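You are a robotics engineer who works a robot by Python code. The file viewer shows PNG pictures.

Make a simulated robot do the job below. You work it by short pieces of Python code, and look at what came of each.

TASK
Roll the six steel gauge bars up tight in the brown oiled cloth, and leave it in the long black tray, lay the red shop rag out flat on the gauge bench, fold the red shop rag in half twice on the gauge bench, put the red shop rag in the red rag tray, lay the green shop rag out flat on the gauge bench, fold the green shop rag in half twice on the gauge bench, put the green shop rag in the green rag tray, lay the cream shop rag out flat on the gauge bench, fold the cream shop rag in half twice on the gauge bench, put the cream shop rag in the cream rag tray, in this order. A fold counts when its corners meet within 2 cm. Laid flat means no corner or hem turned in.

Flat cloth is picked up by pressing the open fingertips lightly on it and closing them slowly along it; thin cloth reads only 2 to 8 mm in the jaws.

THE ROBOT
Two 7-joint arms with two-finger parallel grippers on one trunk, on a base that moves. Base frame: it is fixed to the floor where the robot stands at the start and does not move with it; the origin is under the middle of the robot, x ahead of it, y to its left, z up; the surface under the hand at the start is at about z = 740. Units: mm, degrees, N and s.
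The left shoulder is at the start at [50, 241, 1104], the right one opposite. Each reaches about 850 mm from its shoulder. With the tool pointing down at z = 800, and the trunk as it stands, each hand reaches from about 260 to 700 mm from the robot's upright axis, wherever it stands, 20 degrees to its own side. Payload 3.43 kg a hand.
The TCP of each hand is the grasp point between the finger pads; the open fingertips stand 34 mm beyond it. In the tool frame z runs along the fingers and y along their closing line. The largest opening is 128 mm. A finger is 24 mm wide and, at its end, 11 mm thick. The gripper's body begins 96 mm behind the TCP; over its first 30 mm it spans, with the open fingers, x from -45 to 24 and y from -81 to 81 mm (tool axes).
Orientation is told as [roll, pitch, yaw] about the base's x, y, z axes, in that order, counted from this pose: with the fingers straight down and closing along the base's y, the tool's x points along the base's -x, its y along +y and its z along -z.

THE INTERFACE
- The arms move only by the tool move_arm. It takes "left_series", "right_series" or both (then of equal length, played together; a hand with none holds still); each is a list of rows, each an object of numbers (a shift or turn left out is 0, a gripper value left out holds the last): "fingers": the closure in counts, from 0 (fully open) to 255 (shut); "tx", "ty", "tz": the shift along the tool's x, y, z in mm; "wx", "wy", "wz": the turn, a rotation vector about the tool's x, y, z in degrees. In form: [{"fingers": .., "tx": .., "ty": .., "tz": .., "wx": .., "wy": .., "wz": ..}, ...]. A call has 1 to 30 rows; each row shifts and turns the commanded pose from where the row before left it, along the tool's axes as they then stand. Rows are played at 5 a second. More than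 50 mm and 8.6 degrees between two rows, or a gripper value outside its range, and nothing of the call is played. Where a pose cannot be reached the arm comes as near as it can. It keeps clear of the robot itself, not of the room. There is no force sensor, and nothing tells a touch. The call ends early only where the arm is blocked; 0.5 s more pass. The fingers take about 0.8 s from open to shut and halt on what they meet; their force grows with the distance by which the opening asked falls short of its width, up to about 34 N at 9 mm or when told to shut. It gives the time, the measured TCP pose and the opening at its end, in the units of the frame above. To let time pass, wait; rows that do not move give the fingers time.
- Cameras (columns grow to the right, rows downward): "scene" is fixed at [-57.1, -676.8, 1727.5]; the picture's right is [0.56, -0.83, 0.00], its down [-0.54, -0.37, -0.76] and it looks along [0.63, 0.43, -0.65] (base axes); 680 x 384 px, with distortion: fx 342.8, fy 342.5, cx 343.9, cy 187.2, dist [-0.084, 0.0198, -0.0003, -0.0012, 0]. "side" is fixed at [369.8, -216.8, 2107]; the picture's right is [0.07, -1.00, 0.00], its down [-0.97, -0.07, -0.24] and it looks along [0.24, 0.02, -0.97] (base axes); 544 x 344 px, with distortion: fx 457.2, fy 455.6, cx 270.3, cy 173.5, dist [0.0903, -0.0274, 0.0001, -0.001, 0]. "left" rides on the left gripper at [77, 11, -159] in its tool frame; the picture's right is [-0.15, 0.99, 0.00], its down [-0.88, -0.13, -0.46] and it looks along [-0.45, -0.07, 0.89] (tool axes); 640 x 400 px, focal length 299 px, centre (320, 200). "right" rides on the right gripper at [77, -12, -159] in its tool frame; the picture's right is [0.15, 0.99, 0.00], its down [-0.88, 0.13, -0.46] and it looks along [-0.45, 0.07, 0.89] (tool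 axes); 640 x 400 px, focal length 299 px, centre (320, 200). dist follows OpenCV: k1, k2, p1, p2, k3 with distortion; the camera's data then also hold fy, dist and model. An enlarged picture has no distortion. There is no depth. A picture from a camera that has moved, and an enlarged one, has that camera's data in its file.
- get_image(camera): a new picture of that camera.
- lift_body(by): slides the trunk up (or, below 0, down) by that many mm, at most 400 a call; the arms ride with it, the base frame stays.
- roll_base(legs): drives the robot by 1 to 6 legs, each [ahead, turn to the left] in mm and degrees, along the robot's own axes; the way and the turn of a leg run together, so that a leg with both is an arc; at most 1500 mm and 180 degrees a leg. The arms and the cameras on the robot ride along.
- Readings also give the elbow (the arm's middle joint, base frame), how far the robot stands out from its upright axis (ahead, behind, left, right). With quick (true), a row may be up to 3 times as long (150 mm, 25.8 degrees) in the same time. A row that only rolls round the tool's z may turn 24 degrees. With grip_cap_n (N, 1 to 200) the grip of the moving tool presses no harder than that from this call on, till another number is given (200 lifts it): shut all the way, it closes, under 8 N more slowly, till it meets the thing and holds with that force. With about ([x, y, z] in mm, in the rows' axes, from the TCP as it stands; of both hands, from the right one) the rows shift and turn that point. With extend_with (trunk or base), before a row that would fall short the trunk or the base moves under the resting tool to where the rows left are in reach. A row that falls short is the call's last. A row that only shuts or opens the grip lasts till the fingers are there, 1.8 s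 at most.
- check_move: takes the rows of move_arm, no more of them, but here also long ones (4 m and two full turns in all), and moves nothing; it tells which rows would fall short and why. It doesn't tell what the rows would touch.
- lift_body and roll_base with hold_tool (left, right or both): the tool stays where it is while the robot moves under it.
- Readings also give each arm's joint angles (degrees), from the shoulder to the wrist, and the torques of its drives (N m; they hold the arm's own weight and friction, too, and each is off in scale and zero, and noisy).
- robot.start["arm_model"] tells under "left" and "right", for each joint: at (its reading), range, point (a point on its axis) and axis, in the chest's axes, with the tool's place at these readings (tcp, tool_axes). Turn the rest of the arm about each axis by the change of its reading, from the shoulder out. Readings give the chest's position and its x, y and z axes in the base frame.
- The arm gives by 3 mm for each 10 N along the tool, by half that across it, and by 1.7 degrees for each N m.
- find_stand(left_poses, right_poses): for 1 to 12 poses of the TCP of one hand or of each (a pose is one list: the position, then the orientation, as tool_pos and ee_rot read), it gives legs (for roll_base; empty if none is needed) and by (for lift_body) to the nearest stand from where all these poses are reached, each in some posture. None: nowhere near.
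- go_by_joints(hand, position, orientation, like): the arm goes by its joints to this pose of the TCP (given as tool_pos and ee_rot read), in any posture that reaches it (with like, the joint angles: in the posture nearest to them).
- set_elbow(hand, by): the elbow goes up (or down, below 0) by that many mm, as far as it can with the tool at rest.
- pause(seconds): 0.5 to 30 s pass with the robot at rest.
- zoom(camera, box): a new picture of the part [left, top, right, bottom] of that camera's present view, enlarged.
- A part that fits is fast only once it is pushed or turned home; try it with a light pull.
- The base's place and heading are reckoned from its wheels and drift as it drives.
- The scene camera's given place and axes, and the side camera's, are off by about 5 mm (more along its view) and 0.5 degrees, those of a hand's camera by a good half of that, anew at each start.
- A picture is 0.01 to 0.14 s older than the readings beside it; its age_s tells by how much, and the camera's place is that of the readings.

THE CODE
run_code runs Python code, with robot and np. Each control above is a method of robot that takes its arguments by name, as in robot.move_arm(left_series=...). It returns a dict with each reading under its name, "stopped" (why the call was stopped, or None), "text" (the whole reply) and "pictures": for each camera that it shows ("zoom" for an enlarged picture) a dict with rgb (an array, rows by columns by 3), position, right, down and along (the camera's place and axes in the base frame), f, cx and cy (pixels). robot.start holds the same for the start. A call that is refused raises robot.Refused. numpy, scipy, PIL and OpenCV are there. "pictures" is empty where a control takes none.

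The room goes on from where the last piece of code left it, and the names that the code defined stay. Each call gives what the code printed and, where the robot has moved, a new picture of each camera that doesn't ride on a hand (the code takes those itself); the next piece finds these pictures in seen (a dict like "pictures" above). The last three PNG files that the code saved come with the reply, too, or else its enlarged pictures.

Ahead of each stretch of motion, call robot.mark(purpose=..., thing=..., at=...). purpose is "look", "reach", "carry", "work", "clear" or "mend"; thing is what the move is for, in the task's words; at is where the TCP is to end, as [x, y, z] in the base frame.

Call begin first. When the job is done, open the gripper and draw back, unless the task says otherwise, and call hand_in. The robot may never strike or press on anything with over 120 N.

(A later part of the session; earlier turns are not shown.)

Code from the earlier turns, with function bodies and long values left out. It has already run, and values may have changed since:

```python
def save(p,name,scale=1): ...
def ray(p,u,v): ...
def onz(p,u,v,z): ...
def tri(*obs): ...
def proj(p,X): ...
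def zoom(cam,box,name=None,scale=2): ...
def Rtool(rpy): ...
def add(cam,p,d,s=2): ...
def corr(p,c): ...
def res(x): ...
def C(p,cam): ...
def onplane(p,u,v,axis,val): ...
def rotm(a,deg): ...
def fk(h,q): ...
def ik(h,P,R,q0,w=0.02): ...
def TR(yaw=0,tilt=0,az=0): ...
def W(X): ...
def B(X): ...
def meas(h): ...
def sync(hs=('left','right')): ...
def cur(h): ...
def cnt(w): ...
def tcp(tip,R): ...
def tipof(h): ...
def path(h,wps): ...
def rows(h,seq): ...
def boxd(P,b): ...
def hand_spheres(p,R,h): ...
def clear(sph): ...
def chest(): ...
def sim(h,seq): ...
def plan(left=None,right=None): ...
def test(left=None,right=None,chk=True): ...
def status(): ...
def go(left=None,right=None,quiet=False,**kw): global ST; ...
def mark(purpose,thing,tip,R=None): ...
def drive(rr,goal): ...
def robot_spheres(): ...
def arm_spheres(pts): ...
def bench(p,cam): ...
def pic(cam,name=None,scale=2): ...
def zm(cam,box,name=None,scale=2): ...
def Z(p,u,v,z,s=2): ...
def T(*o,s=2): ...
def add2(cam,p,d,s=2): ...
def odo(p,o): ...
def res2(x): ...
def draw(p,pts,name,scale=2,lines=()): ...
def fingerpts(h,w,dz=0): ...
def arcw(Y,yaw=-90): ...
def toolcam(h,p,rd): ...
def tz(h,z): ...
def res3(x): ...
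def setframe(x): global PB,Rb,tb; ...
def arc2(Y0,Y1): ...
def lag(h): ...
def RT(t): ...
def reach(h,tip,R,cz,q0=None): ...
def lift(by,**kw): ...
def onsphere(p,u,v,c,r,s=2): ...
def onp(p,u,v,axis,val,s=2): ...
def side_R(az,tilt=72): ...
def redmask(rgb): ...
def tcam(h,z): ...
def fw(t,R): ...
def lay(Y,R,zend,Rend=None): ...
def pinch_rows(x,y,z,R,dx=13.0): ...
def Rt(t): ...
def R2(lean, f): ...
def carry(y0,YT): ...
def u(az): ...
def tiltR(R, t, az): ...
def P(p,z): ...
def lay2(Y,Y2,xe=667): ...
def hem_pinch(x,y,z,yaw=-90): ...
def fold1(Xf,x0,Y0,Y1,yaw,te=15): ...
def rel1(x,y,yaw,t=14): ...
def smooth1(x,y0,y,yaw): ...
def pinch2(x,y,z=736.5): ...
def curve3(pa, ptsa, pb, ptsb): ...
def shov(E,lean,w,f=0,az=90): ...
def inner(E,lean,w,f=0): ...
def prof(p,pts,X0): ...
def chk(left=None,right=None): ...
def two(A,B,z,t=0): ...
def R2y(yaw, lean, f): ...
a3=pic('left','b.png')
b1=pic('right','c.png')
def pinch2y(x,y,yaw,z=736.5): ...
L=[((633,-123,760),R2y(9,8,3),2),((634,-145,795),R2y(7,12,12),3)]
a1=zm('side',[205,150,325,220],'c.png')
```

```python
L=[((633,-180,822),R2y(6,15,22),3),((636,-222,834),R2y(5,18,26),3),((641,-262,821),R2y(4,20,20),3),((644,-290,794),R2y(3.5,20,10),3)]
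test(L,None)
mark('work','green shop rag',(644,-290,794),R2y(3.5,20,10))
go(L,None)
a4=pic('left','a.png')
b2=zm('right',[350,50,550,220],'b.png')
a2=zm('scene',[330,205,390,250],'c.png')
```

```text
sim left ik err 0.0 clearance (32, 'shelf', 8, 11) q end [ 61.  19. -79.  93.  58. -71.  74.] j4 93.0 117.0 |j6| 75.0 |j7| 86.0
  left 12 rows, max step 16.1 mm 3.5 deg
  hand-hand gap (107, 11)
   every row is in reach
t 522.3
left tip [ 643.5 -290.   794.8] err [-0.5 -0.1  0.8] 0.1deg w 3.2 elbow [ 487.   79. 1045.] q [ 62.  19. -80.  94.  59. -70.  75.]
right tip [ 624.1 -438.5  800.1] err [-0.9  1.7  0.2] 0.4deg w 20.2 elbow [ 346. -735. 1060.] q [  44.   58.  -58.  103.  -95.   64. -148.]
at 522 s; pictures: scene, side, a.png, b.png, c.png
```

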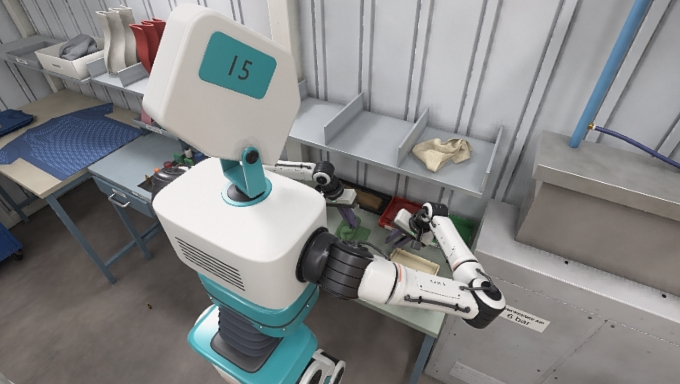

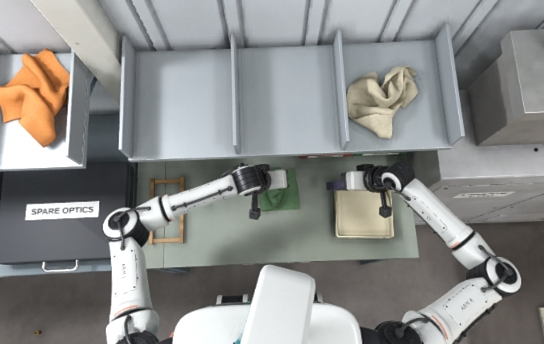

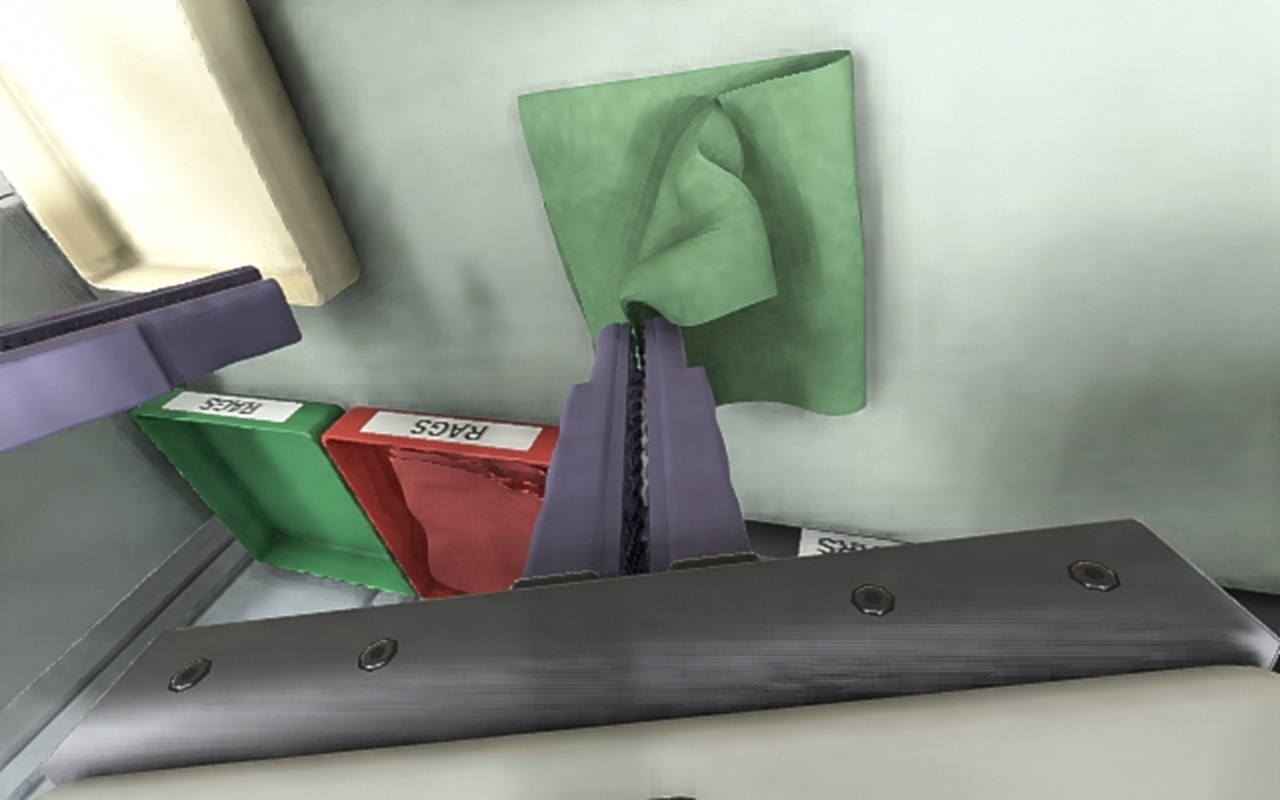

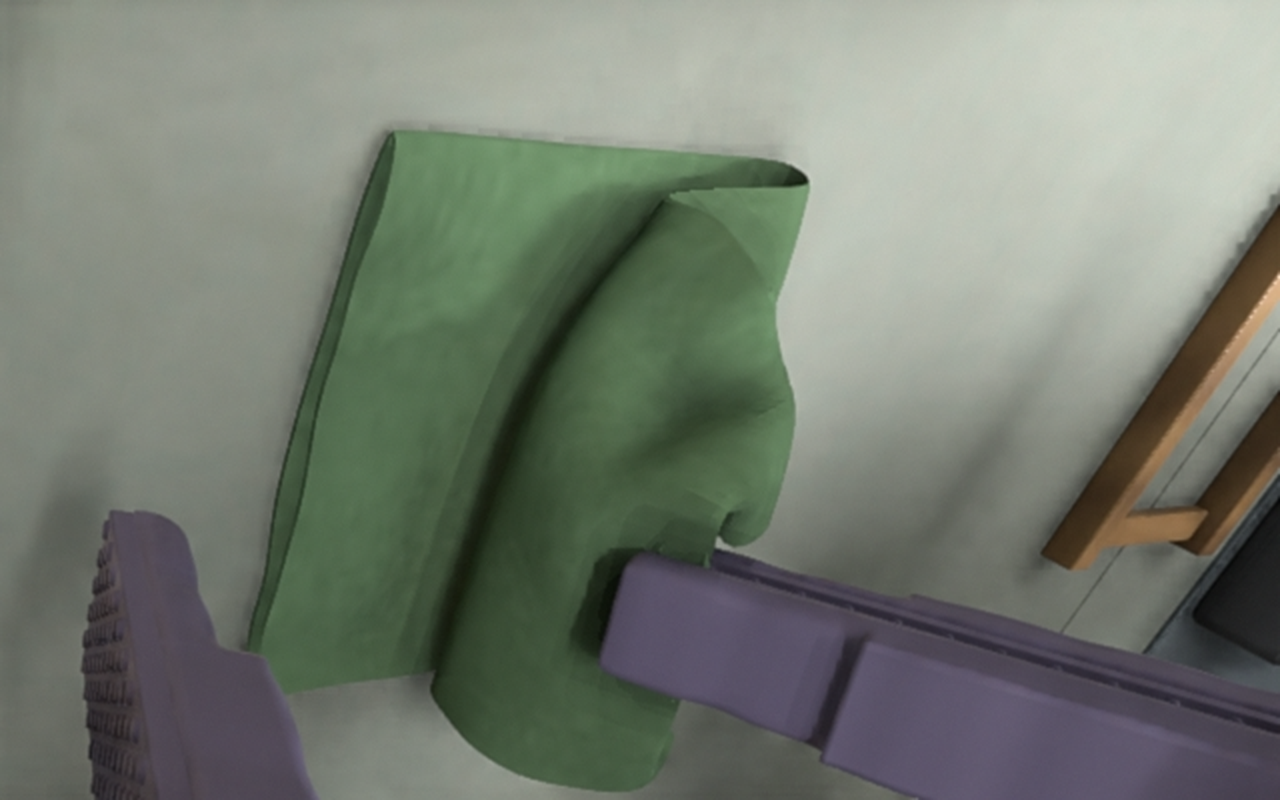

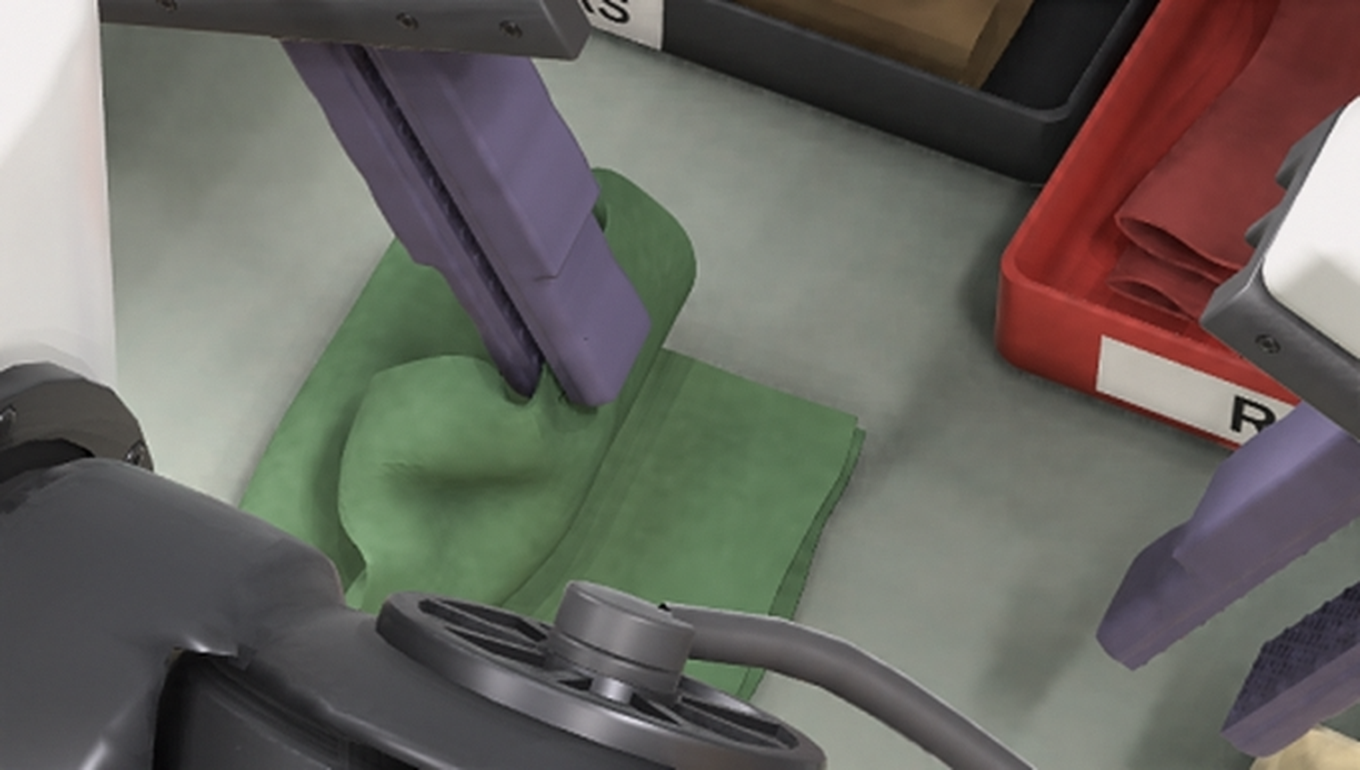

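```python
print('spine',Z(a4,850,52,746).round(1),Z(a4,865,408,748).round(1),'Mr',Z(a4,519,96,743).round(1))
L=[((645,-312,778),R2y(3.5,16,7),3),((646,-326,760),R2y(3.5,13,5),3)]
test(L,None)
mark('work','green shop rag',(646,-326,760),R2y(3.5,13,5))
go(L,None)
a4=pic('left','a.png')
b2=zm('right',[350,50,550,220],'b.png')
a2=zm('scene',[330,205,390,250],'c.png')
```

```text
spine [ 568.  -229.2  746. ] [ 700.1 -215.5  748. ] Mr [ 570.9 -343.5  743. ]
 sim left ik err 0.0 clearance (31, 'shelf', 8, 0) q end [ 63.   5. -82.  75.  62. -74.  73.] j4 75.0 91.0 |j6| 74.0 |j7| 75.0
  left 6 rows, max step 10.8 mm 1.7 deg
  hand-hand gap (68, 5)
   every row is in reach
t 524.0
left tip [ 646.3 -323.9  761.2] err [0.4 2.  1.2] 0.5deg w 3.2 elbow [ 495.    9. 1039.] q [ 63.   5. -82.  76.  62. -74.  73.]
right tip [ 624.3 -438.4  800.1] err [-0.6  1.7  0.2] 0.4deg w 20.2 elbow [ 346. -735. 1060.] q [  44.   58.  -58.  103.  -95.   64. -148.]
at 524 s; pictures: scene, side, a.png, b.png, c.png
```

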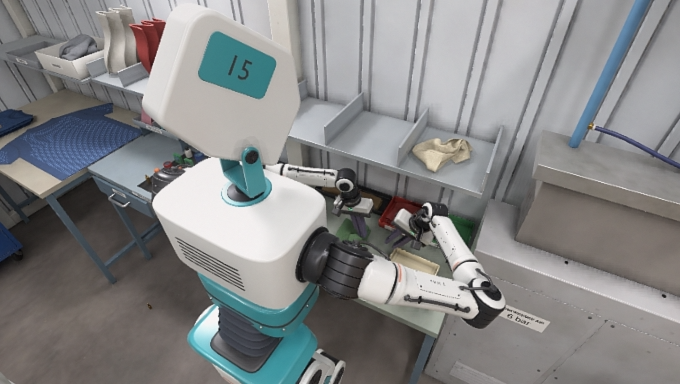

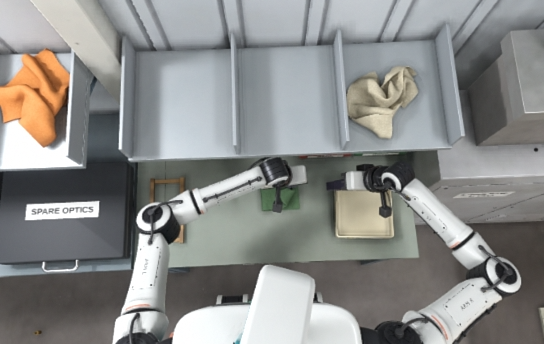

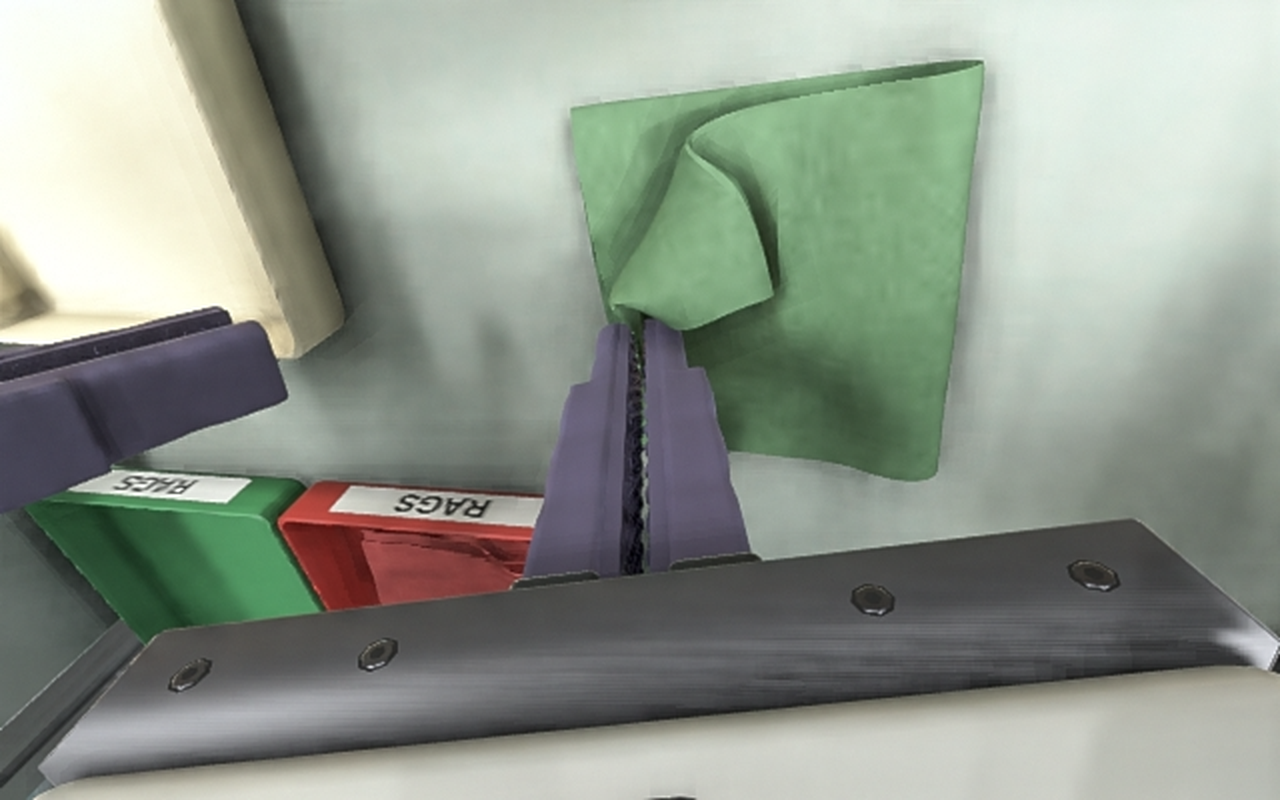

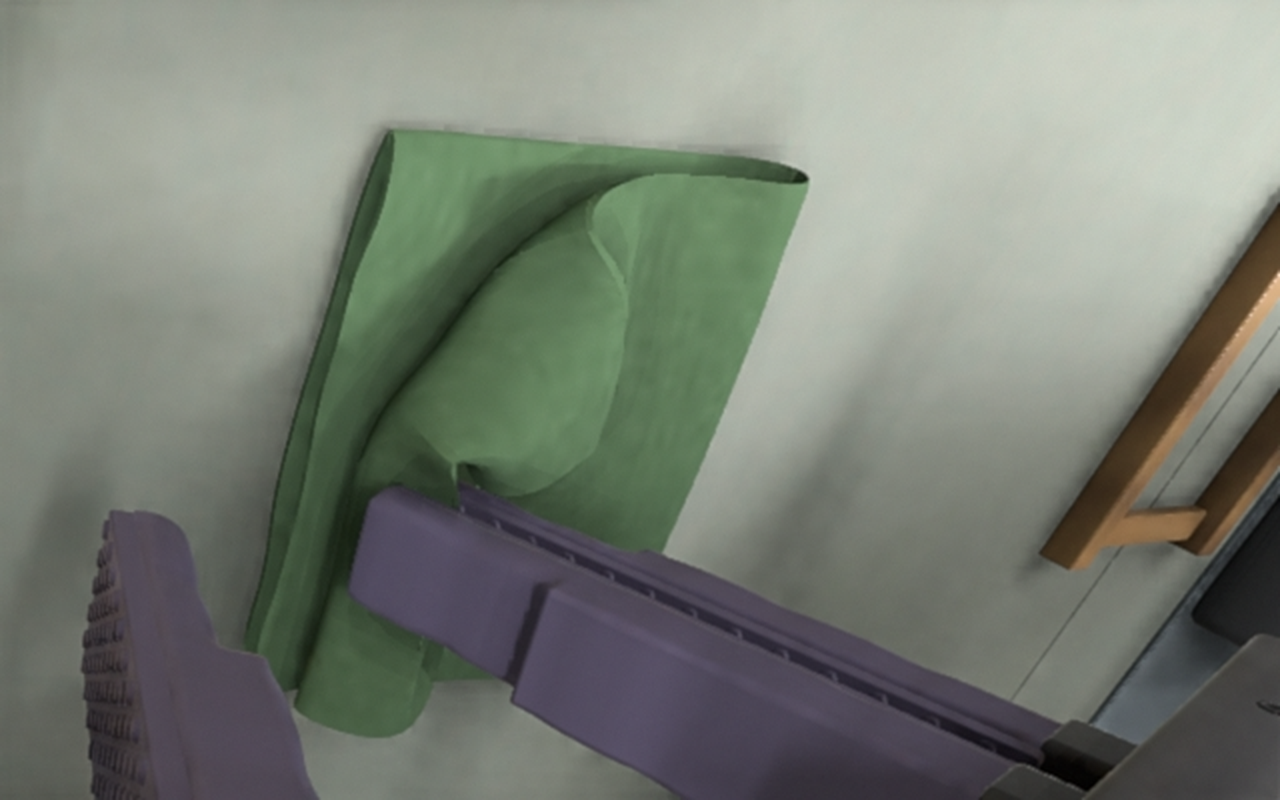

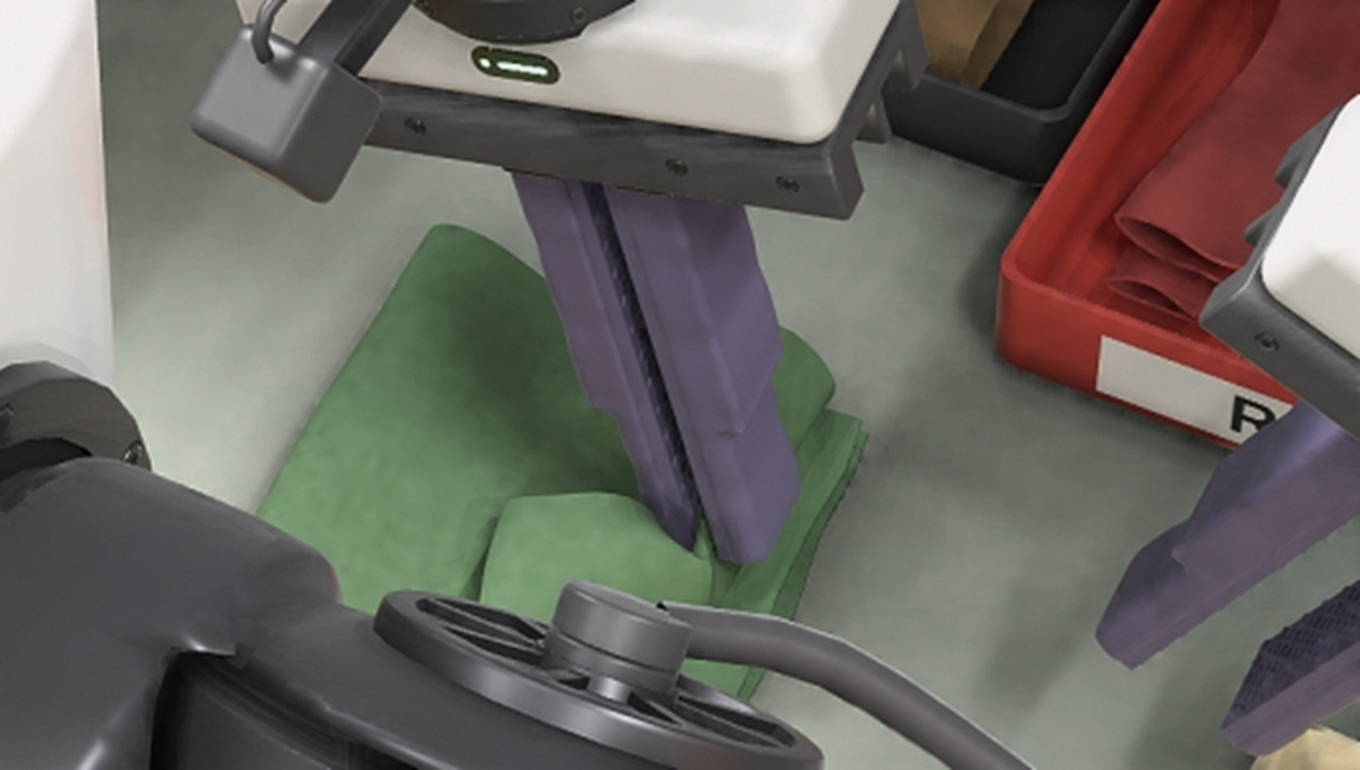

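```python
def innerL(E,yaw,lean,w,f):
    R=R2y(yaw,lean,f);c=R[:,1]*np.sign(R[1,1]);return (np.array(E,float)-c*w/2,R)
L=[((644,-335,750),R2y(3,16,5),3),(None,None,1,9),(*innerL((644,-334,749),3,18,12,5),1,18),(*innerL((644,-336,748),3,19,22,5),2,22),(*innerL((644,-346,747),3,19,22,5),2),(*innerL((644,-348,742.5),3,19,22,5),2),(None,None,2),
   (*innerL((644,-343,760),3,20,22,5),2),((640,-300,800),R2y(-10,22,8),3,22)]
test(L,None)
mark('work','green shop rag',(640,-300,800),R2y(-10,22,8))
go(L,None)
a4=pic('left','a.png')
b2=zm('right',[350,50,550,220],'b.png')
a2=zm('scene',[330,205,390,250],'c.png')
```

```text
sim left ik err 0.0 clearance (17, 'shelf', 8, 17) q end [ 62.  18. -78.  88.  69. -69.  54.] j4 73.0 88.0 |j6| 73.0 |j7| 72.0
  left 18 rows, max step 28.1 mm 4.6 deg
  hand-hand gap (57, 14)
   every row is in reach
t 528.5
left tip [ 639.2 -299.3  801.8] err [-0.9  0.6  1.8] 0.4deg w 21.6 elbow [ 491.   75. 1044.] q [ 62.  18. -78.  88.  69. -70.  55.]
right tip [ 624.1 -438.6  800.2] err [-0.8  1.4  0.2] 0.4deg w 20.2 elbow [ 346. -735. 1060.] q [  44.   58.  -58.  103.  -95.   64. -148.]
at 528 s; pictures: scene, side, a.png, b.png, c.png
```

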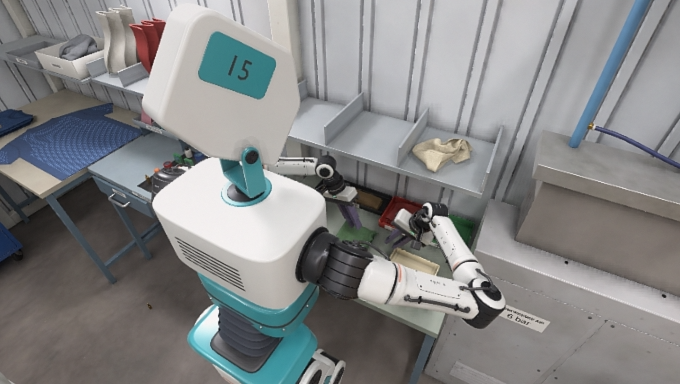

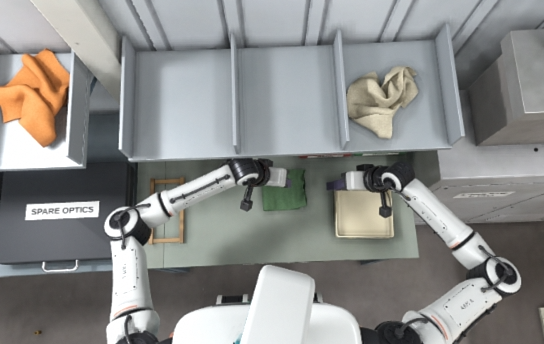

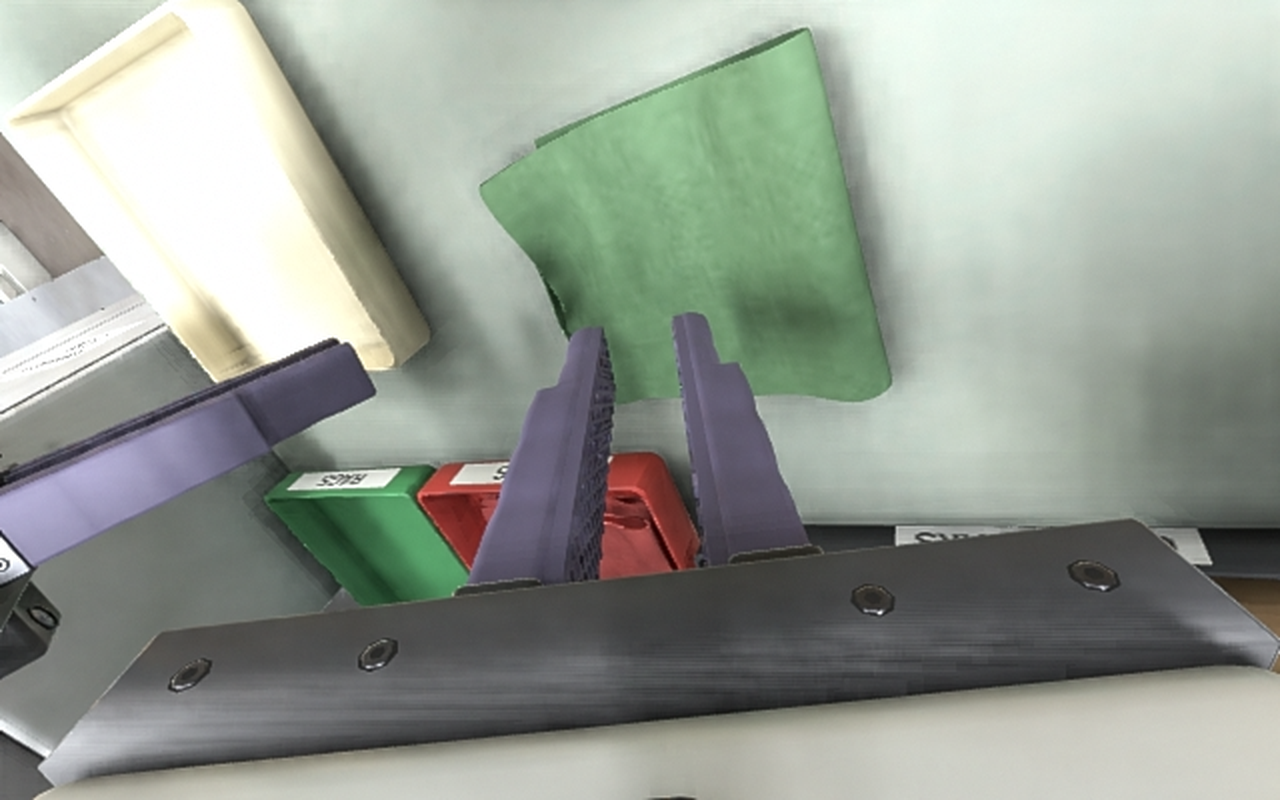

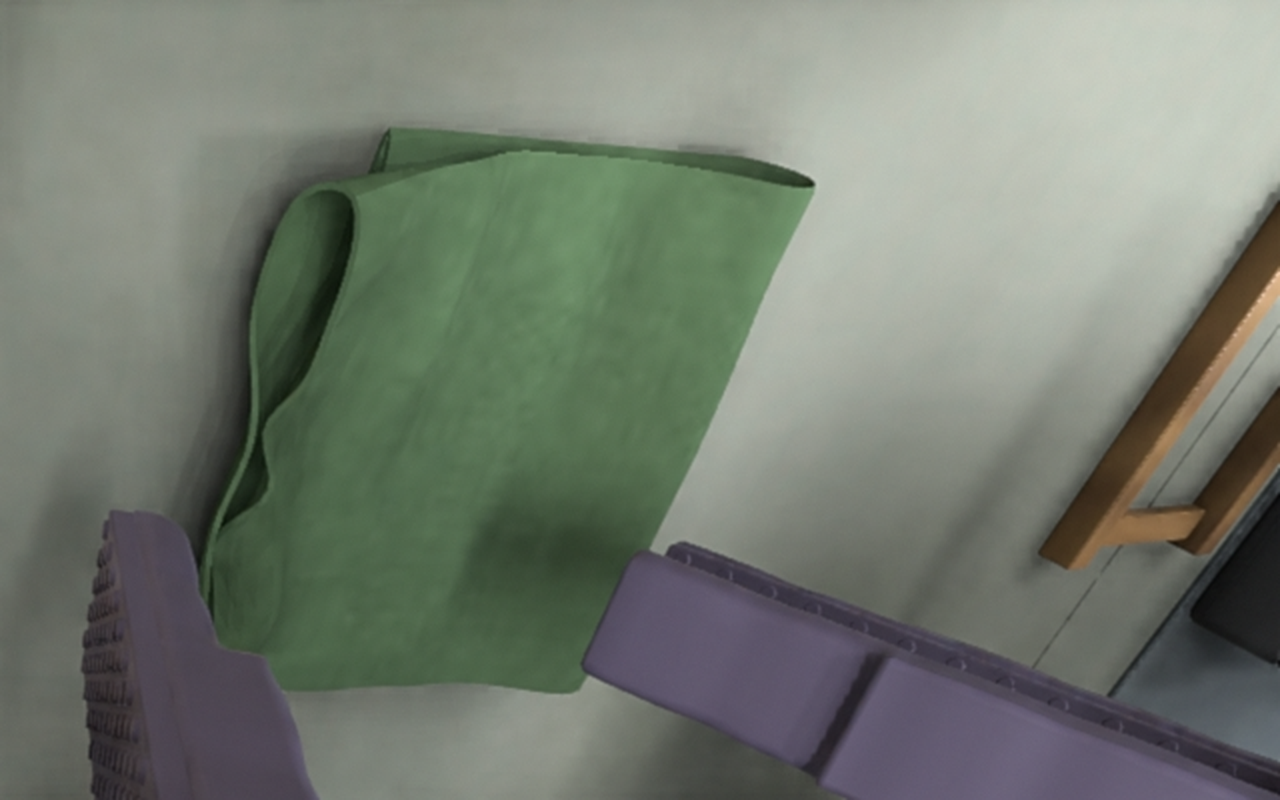

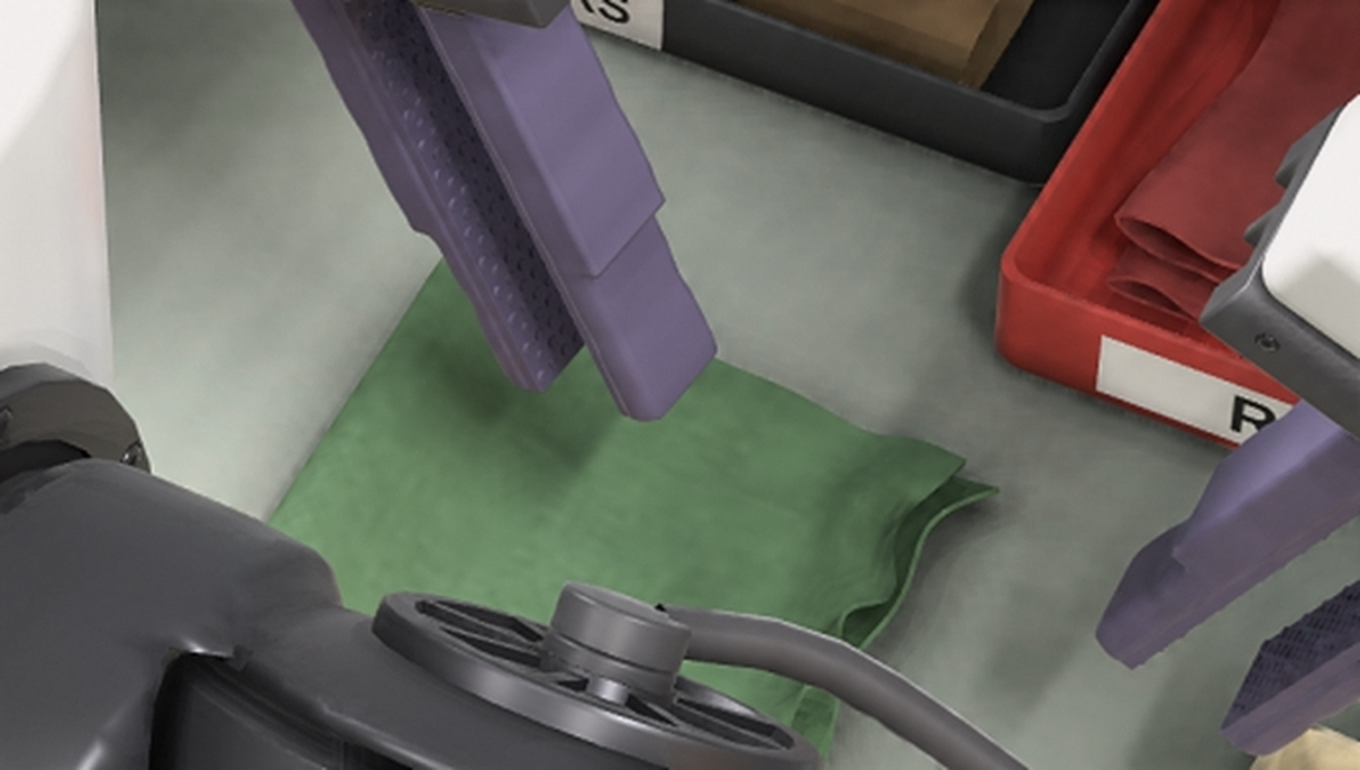

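```python
status()
s1=zm('side',[245,150,325,220],'a.png')
s2=zm('scene',[330,205,390,250],'b.png')
s3=pic('right','c.png')
```

```text
left tip [ 639.2 -299.3  801.8] err [-0.9  0.6  1.8] 0.4deg w 21.6 elbow [ 491.   75. 1044.] q [ 62.  18. -78.  88.  69. -70.  55.]
right tip [ 624.1 -438.6  800.2] err [-0.8  1.4  0.2] 0.4deg w 20.2 elbow [ 346. -735. 1060.] q [  44.   58.  -58.  103.  -95.   64. -148.]
at 528 s; pictures: a.png, b.png, c.png
```

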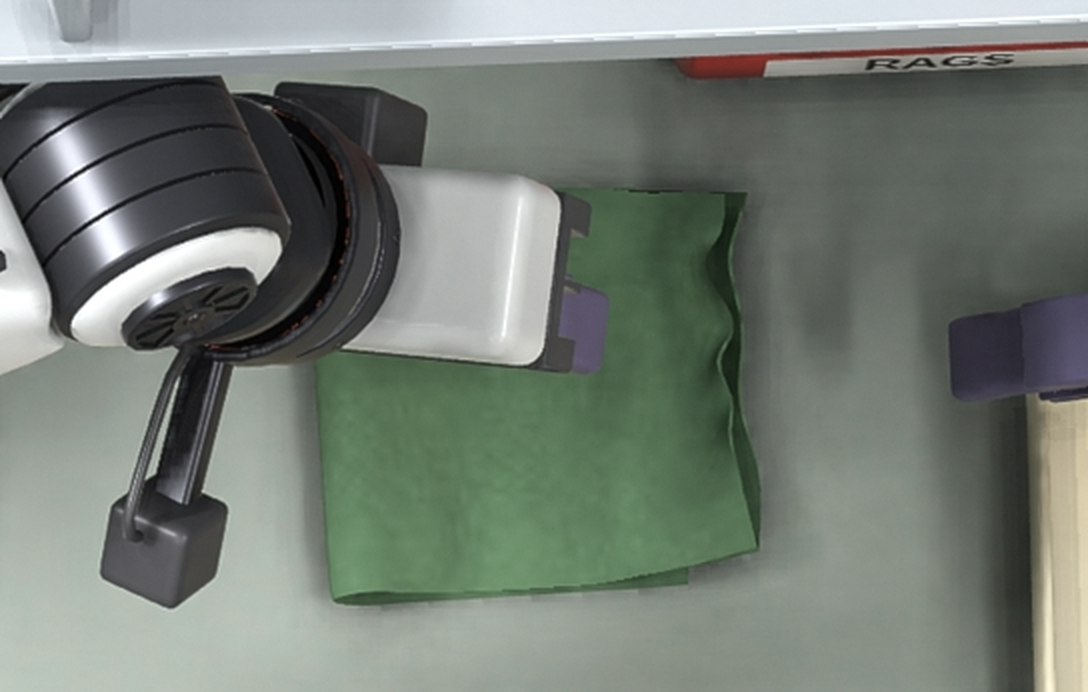

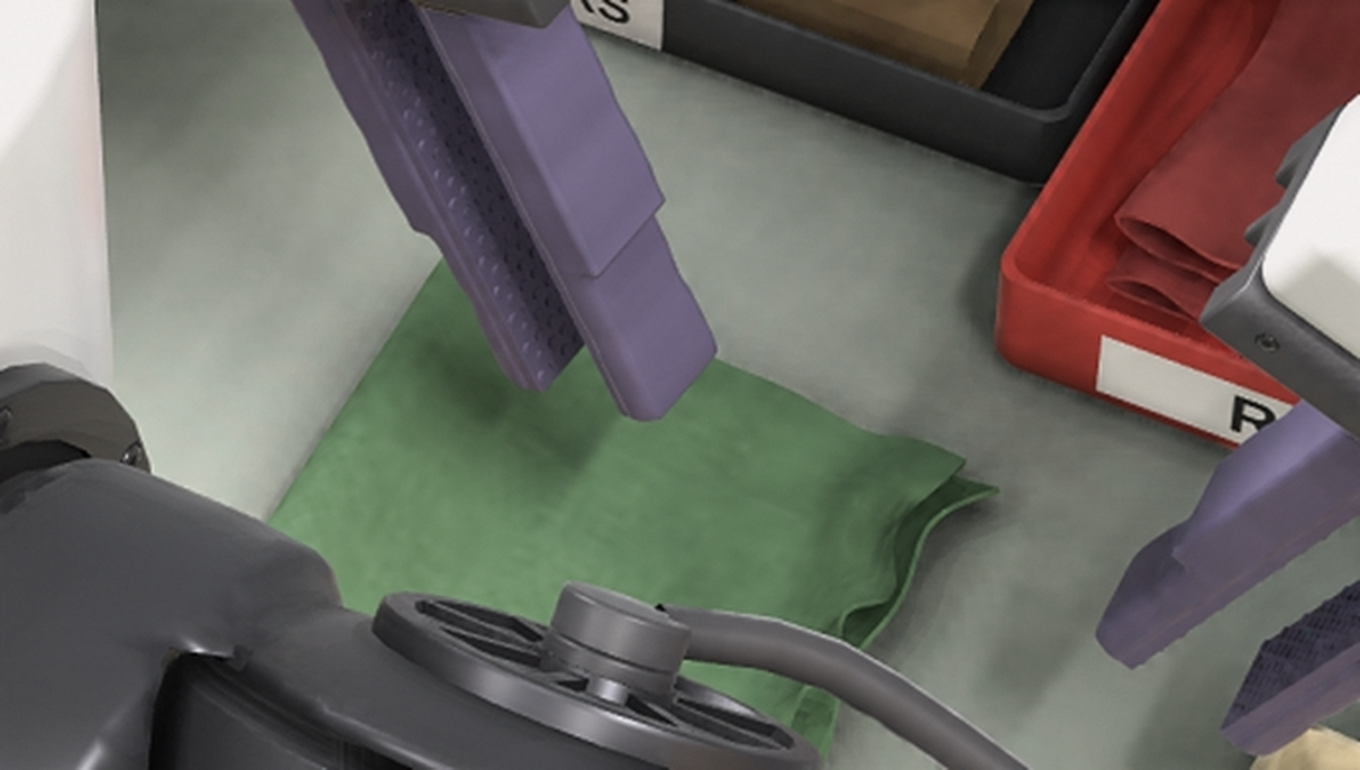

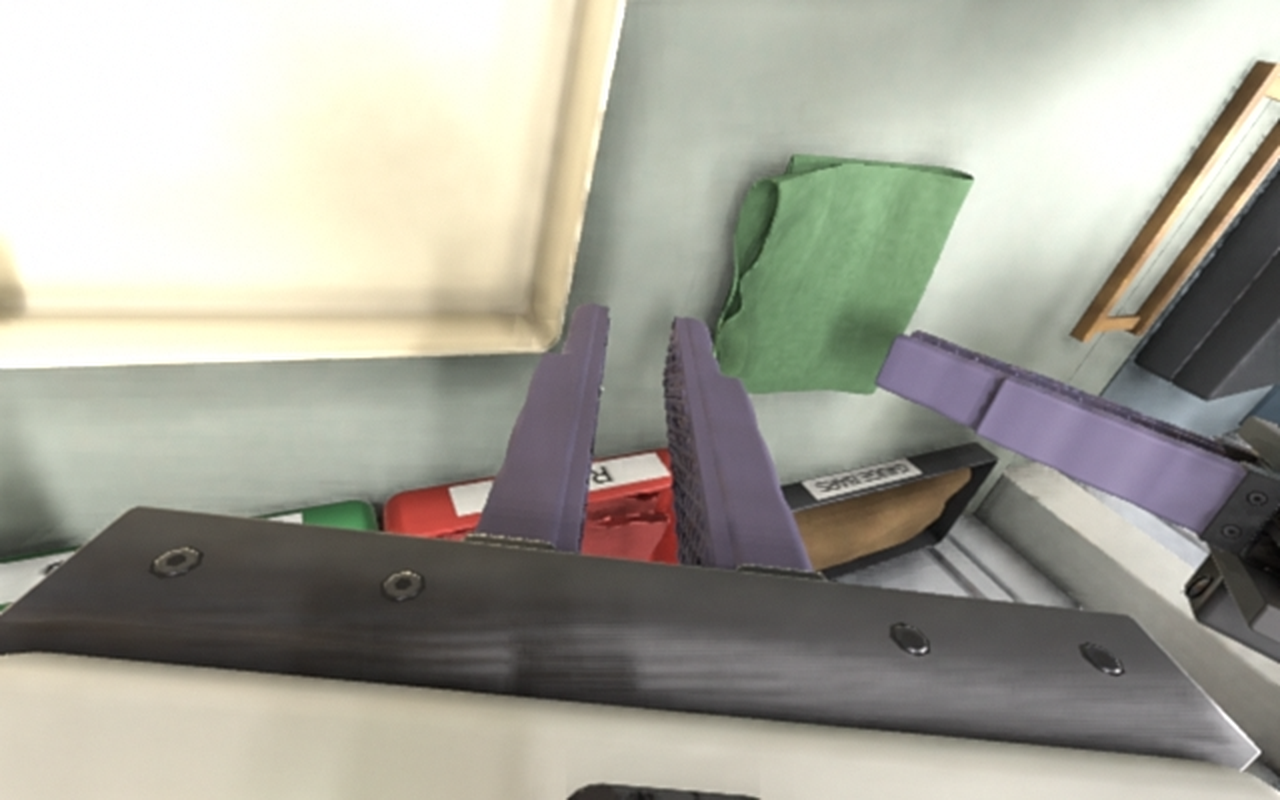

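```python
print('c4',T((s1,724,194),(s2,965,460)))
print('c3',T((s1,747,193),(s2,998,490)))
print('near up',T((s1,759,550),(a4,480,187)),T((s1,759,550),(s3,777,180)))
print('near low',Z(s1,688,583,742),Z(a4,537,142,742),Z(s3,793,156,742))
print('spine near',Z(s1,332,600,746),Z(s3,973,178,746),Z(a4,808,29,746))
print('spine far',Z(s3,872,393,746),Z(a4,890,385,746))
for uv in [(733,230),(738,320),(740,390),(760,490),(708,262),(731,320),(718,365),(730,420)]: print(uv,Z(s1,*uv,750))
s4=zm('right',[345,65,495,205],'a.png')
s5=pic('left','b.png')
```

```text
c4 (array([ 692.8, -362.9,  753.9]), array([0.1, 0.1]))
c3 (array([ 694.8, -370.7,  746.2]), array([0., 0.]))
near up (array([ 579.1, -367.3,  755.1]), array([0., 0.])) (array([ 577.6, -366.8,  760.4]), array([0.7, 0.7]))
near low [ 571.9 -345.9  742. ] [ 572.1 -341.9  742. ] [ 571. -346.  742.]
spine near [ 570.  -235.6  746. ] [ 570.5 -224.6  746. ] [ 569.2 -234.2  746. ]
spine far [ 709.1 -217.8  746. ] [ 701.7 -229.7  746. ]
(733, 230) [ 681.9 -365.3  750. ]
(738, 320) [ 652.9 -365.3  750. ]
(740, 390) [ 630.6 -364.7  750. ]
(760, 490) [ 598.8 -369.1  750. ]
(708, 262) [ 671.9 -356.9  750. ]
(731, 320) [ 653.  -363.1  750. ]
(718, 365) [ 638.8 -358.3  750. ]
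(730, 420) [ 621.2 -361.   750. ]
at 528 s; pictures: a.png, b.png
```

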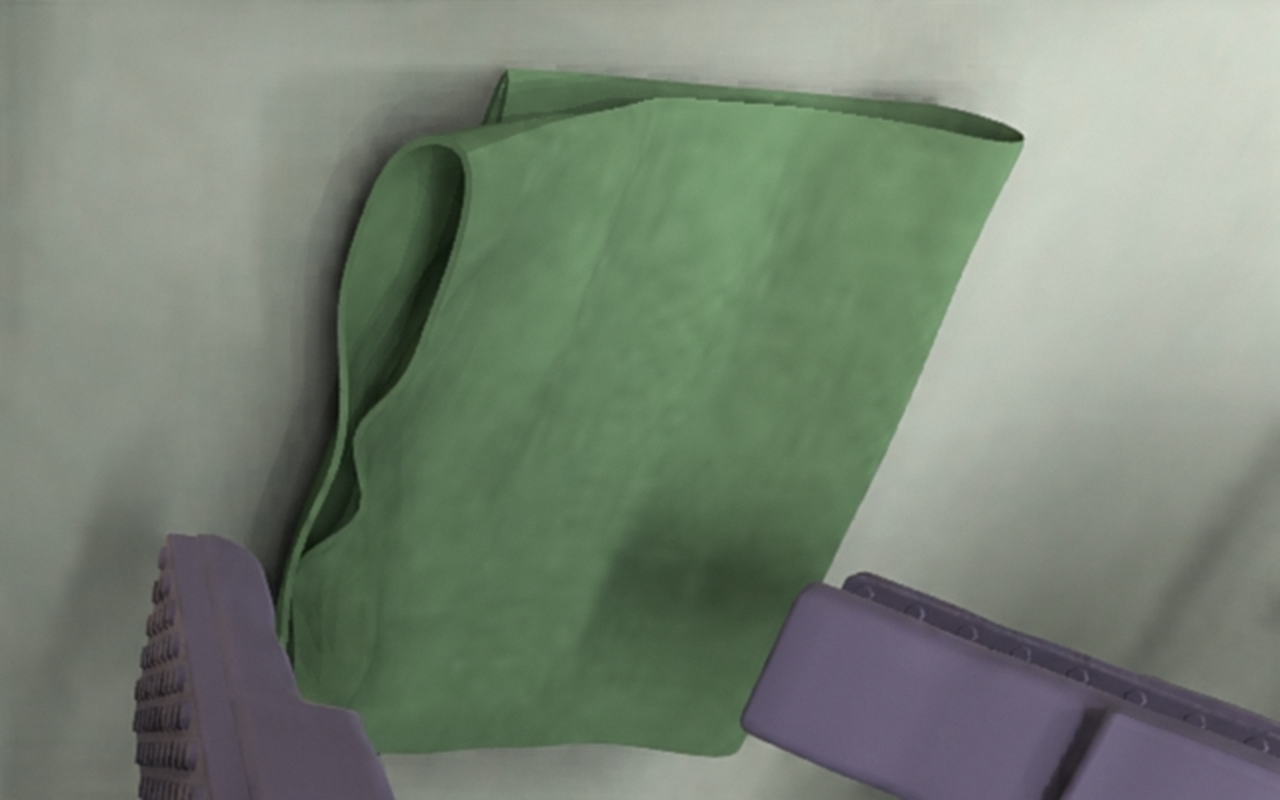

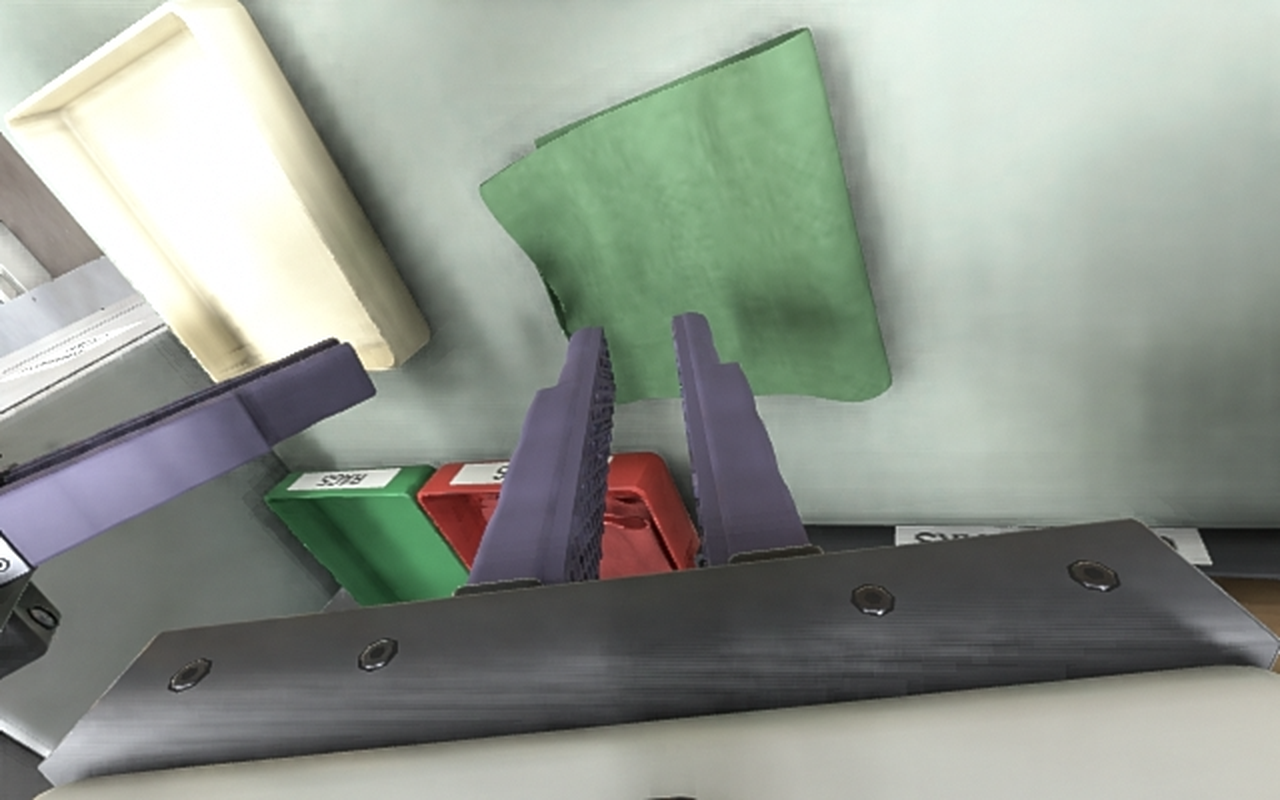

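```python
RL=TR(-90,25,-90)
Lw=[((635,-301,765),RL,10,80),((634,-301,747.5),RL,3),((635,-285,747.5),RL,5)]
test(Lw,None)
mark('mend','green shop rag: roll the overhanging upper half back',(635,-285,747.5),RL)
go(Lw,None)
s1=zm('side',[245,150,325,220],'a.png')
s2=zm('scene',[330,205,390,250],'b.png')
s4=zm('right',[345,65,495,205],'c.png')
```

```text
sim left ik err 0.0 clearance (19, 'shelf', 29, 0) q end [ 62.  20. -85.  82.  77. -60. -31.] j4 80.0 87.0 |j6| 68.0 |j7| 46.0
  left 18 rows, max step 7.4 mm 7.8 deg
  hand-hand gap (106, 0)
   every row is in reach
t 532.4
left tip [ 634.6 -283.3  749.9] err [-0.4  1.7  2.4] 0.1deg w 80.0 elbow [ 488.   86. 1048.] q [ 63.  20. -85.  82.  78. -60. -31.]
right tip [ 624.  -438.4  800.2] err [-0.9  1.7  0.2] 0.4deg w 20.2 elbow [ 346. -735. 1060.] q [  44.   58.  -58.  103.  -95.   64. -148.]
at 532 s; pictures: scene, side, a.png, b.png, c.png
```

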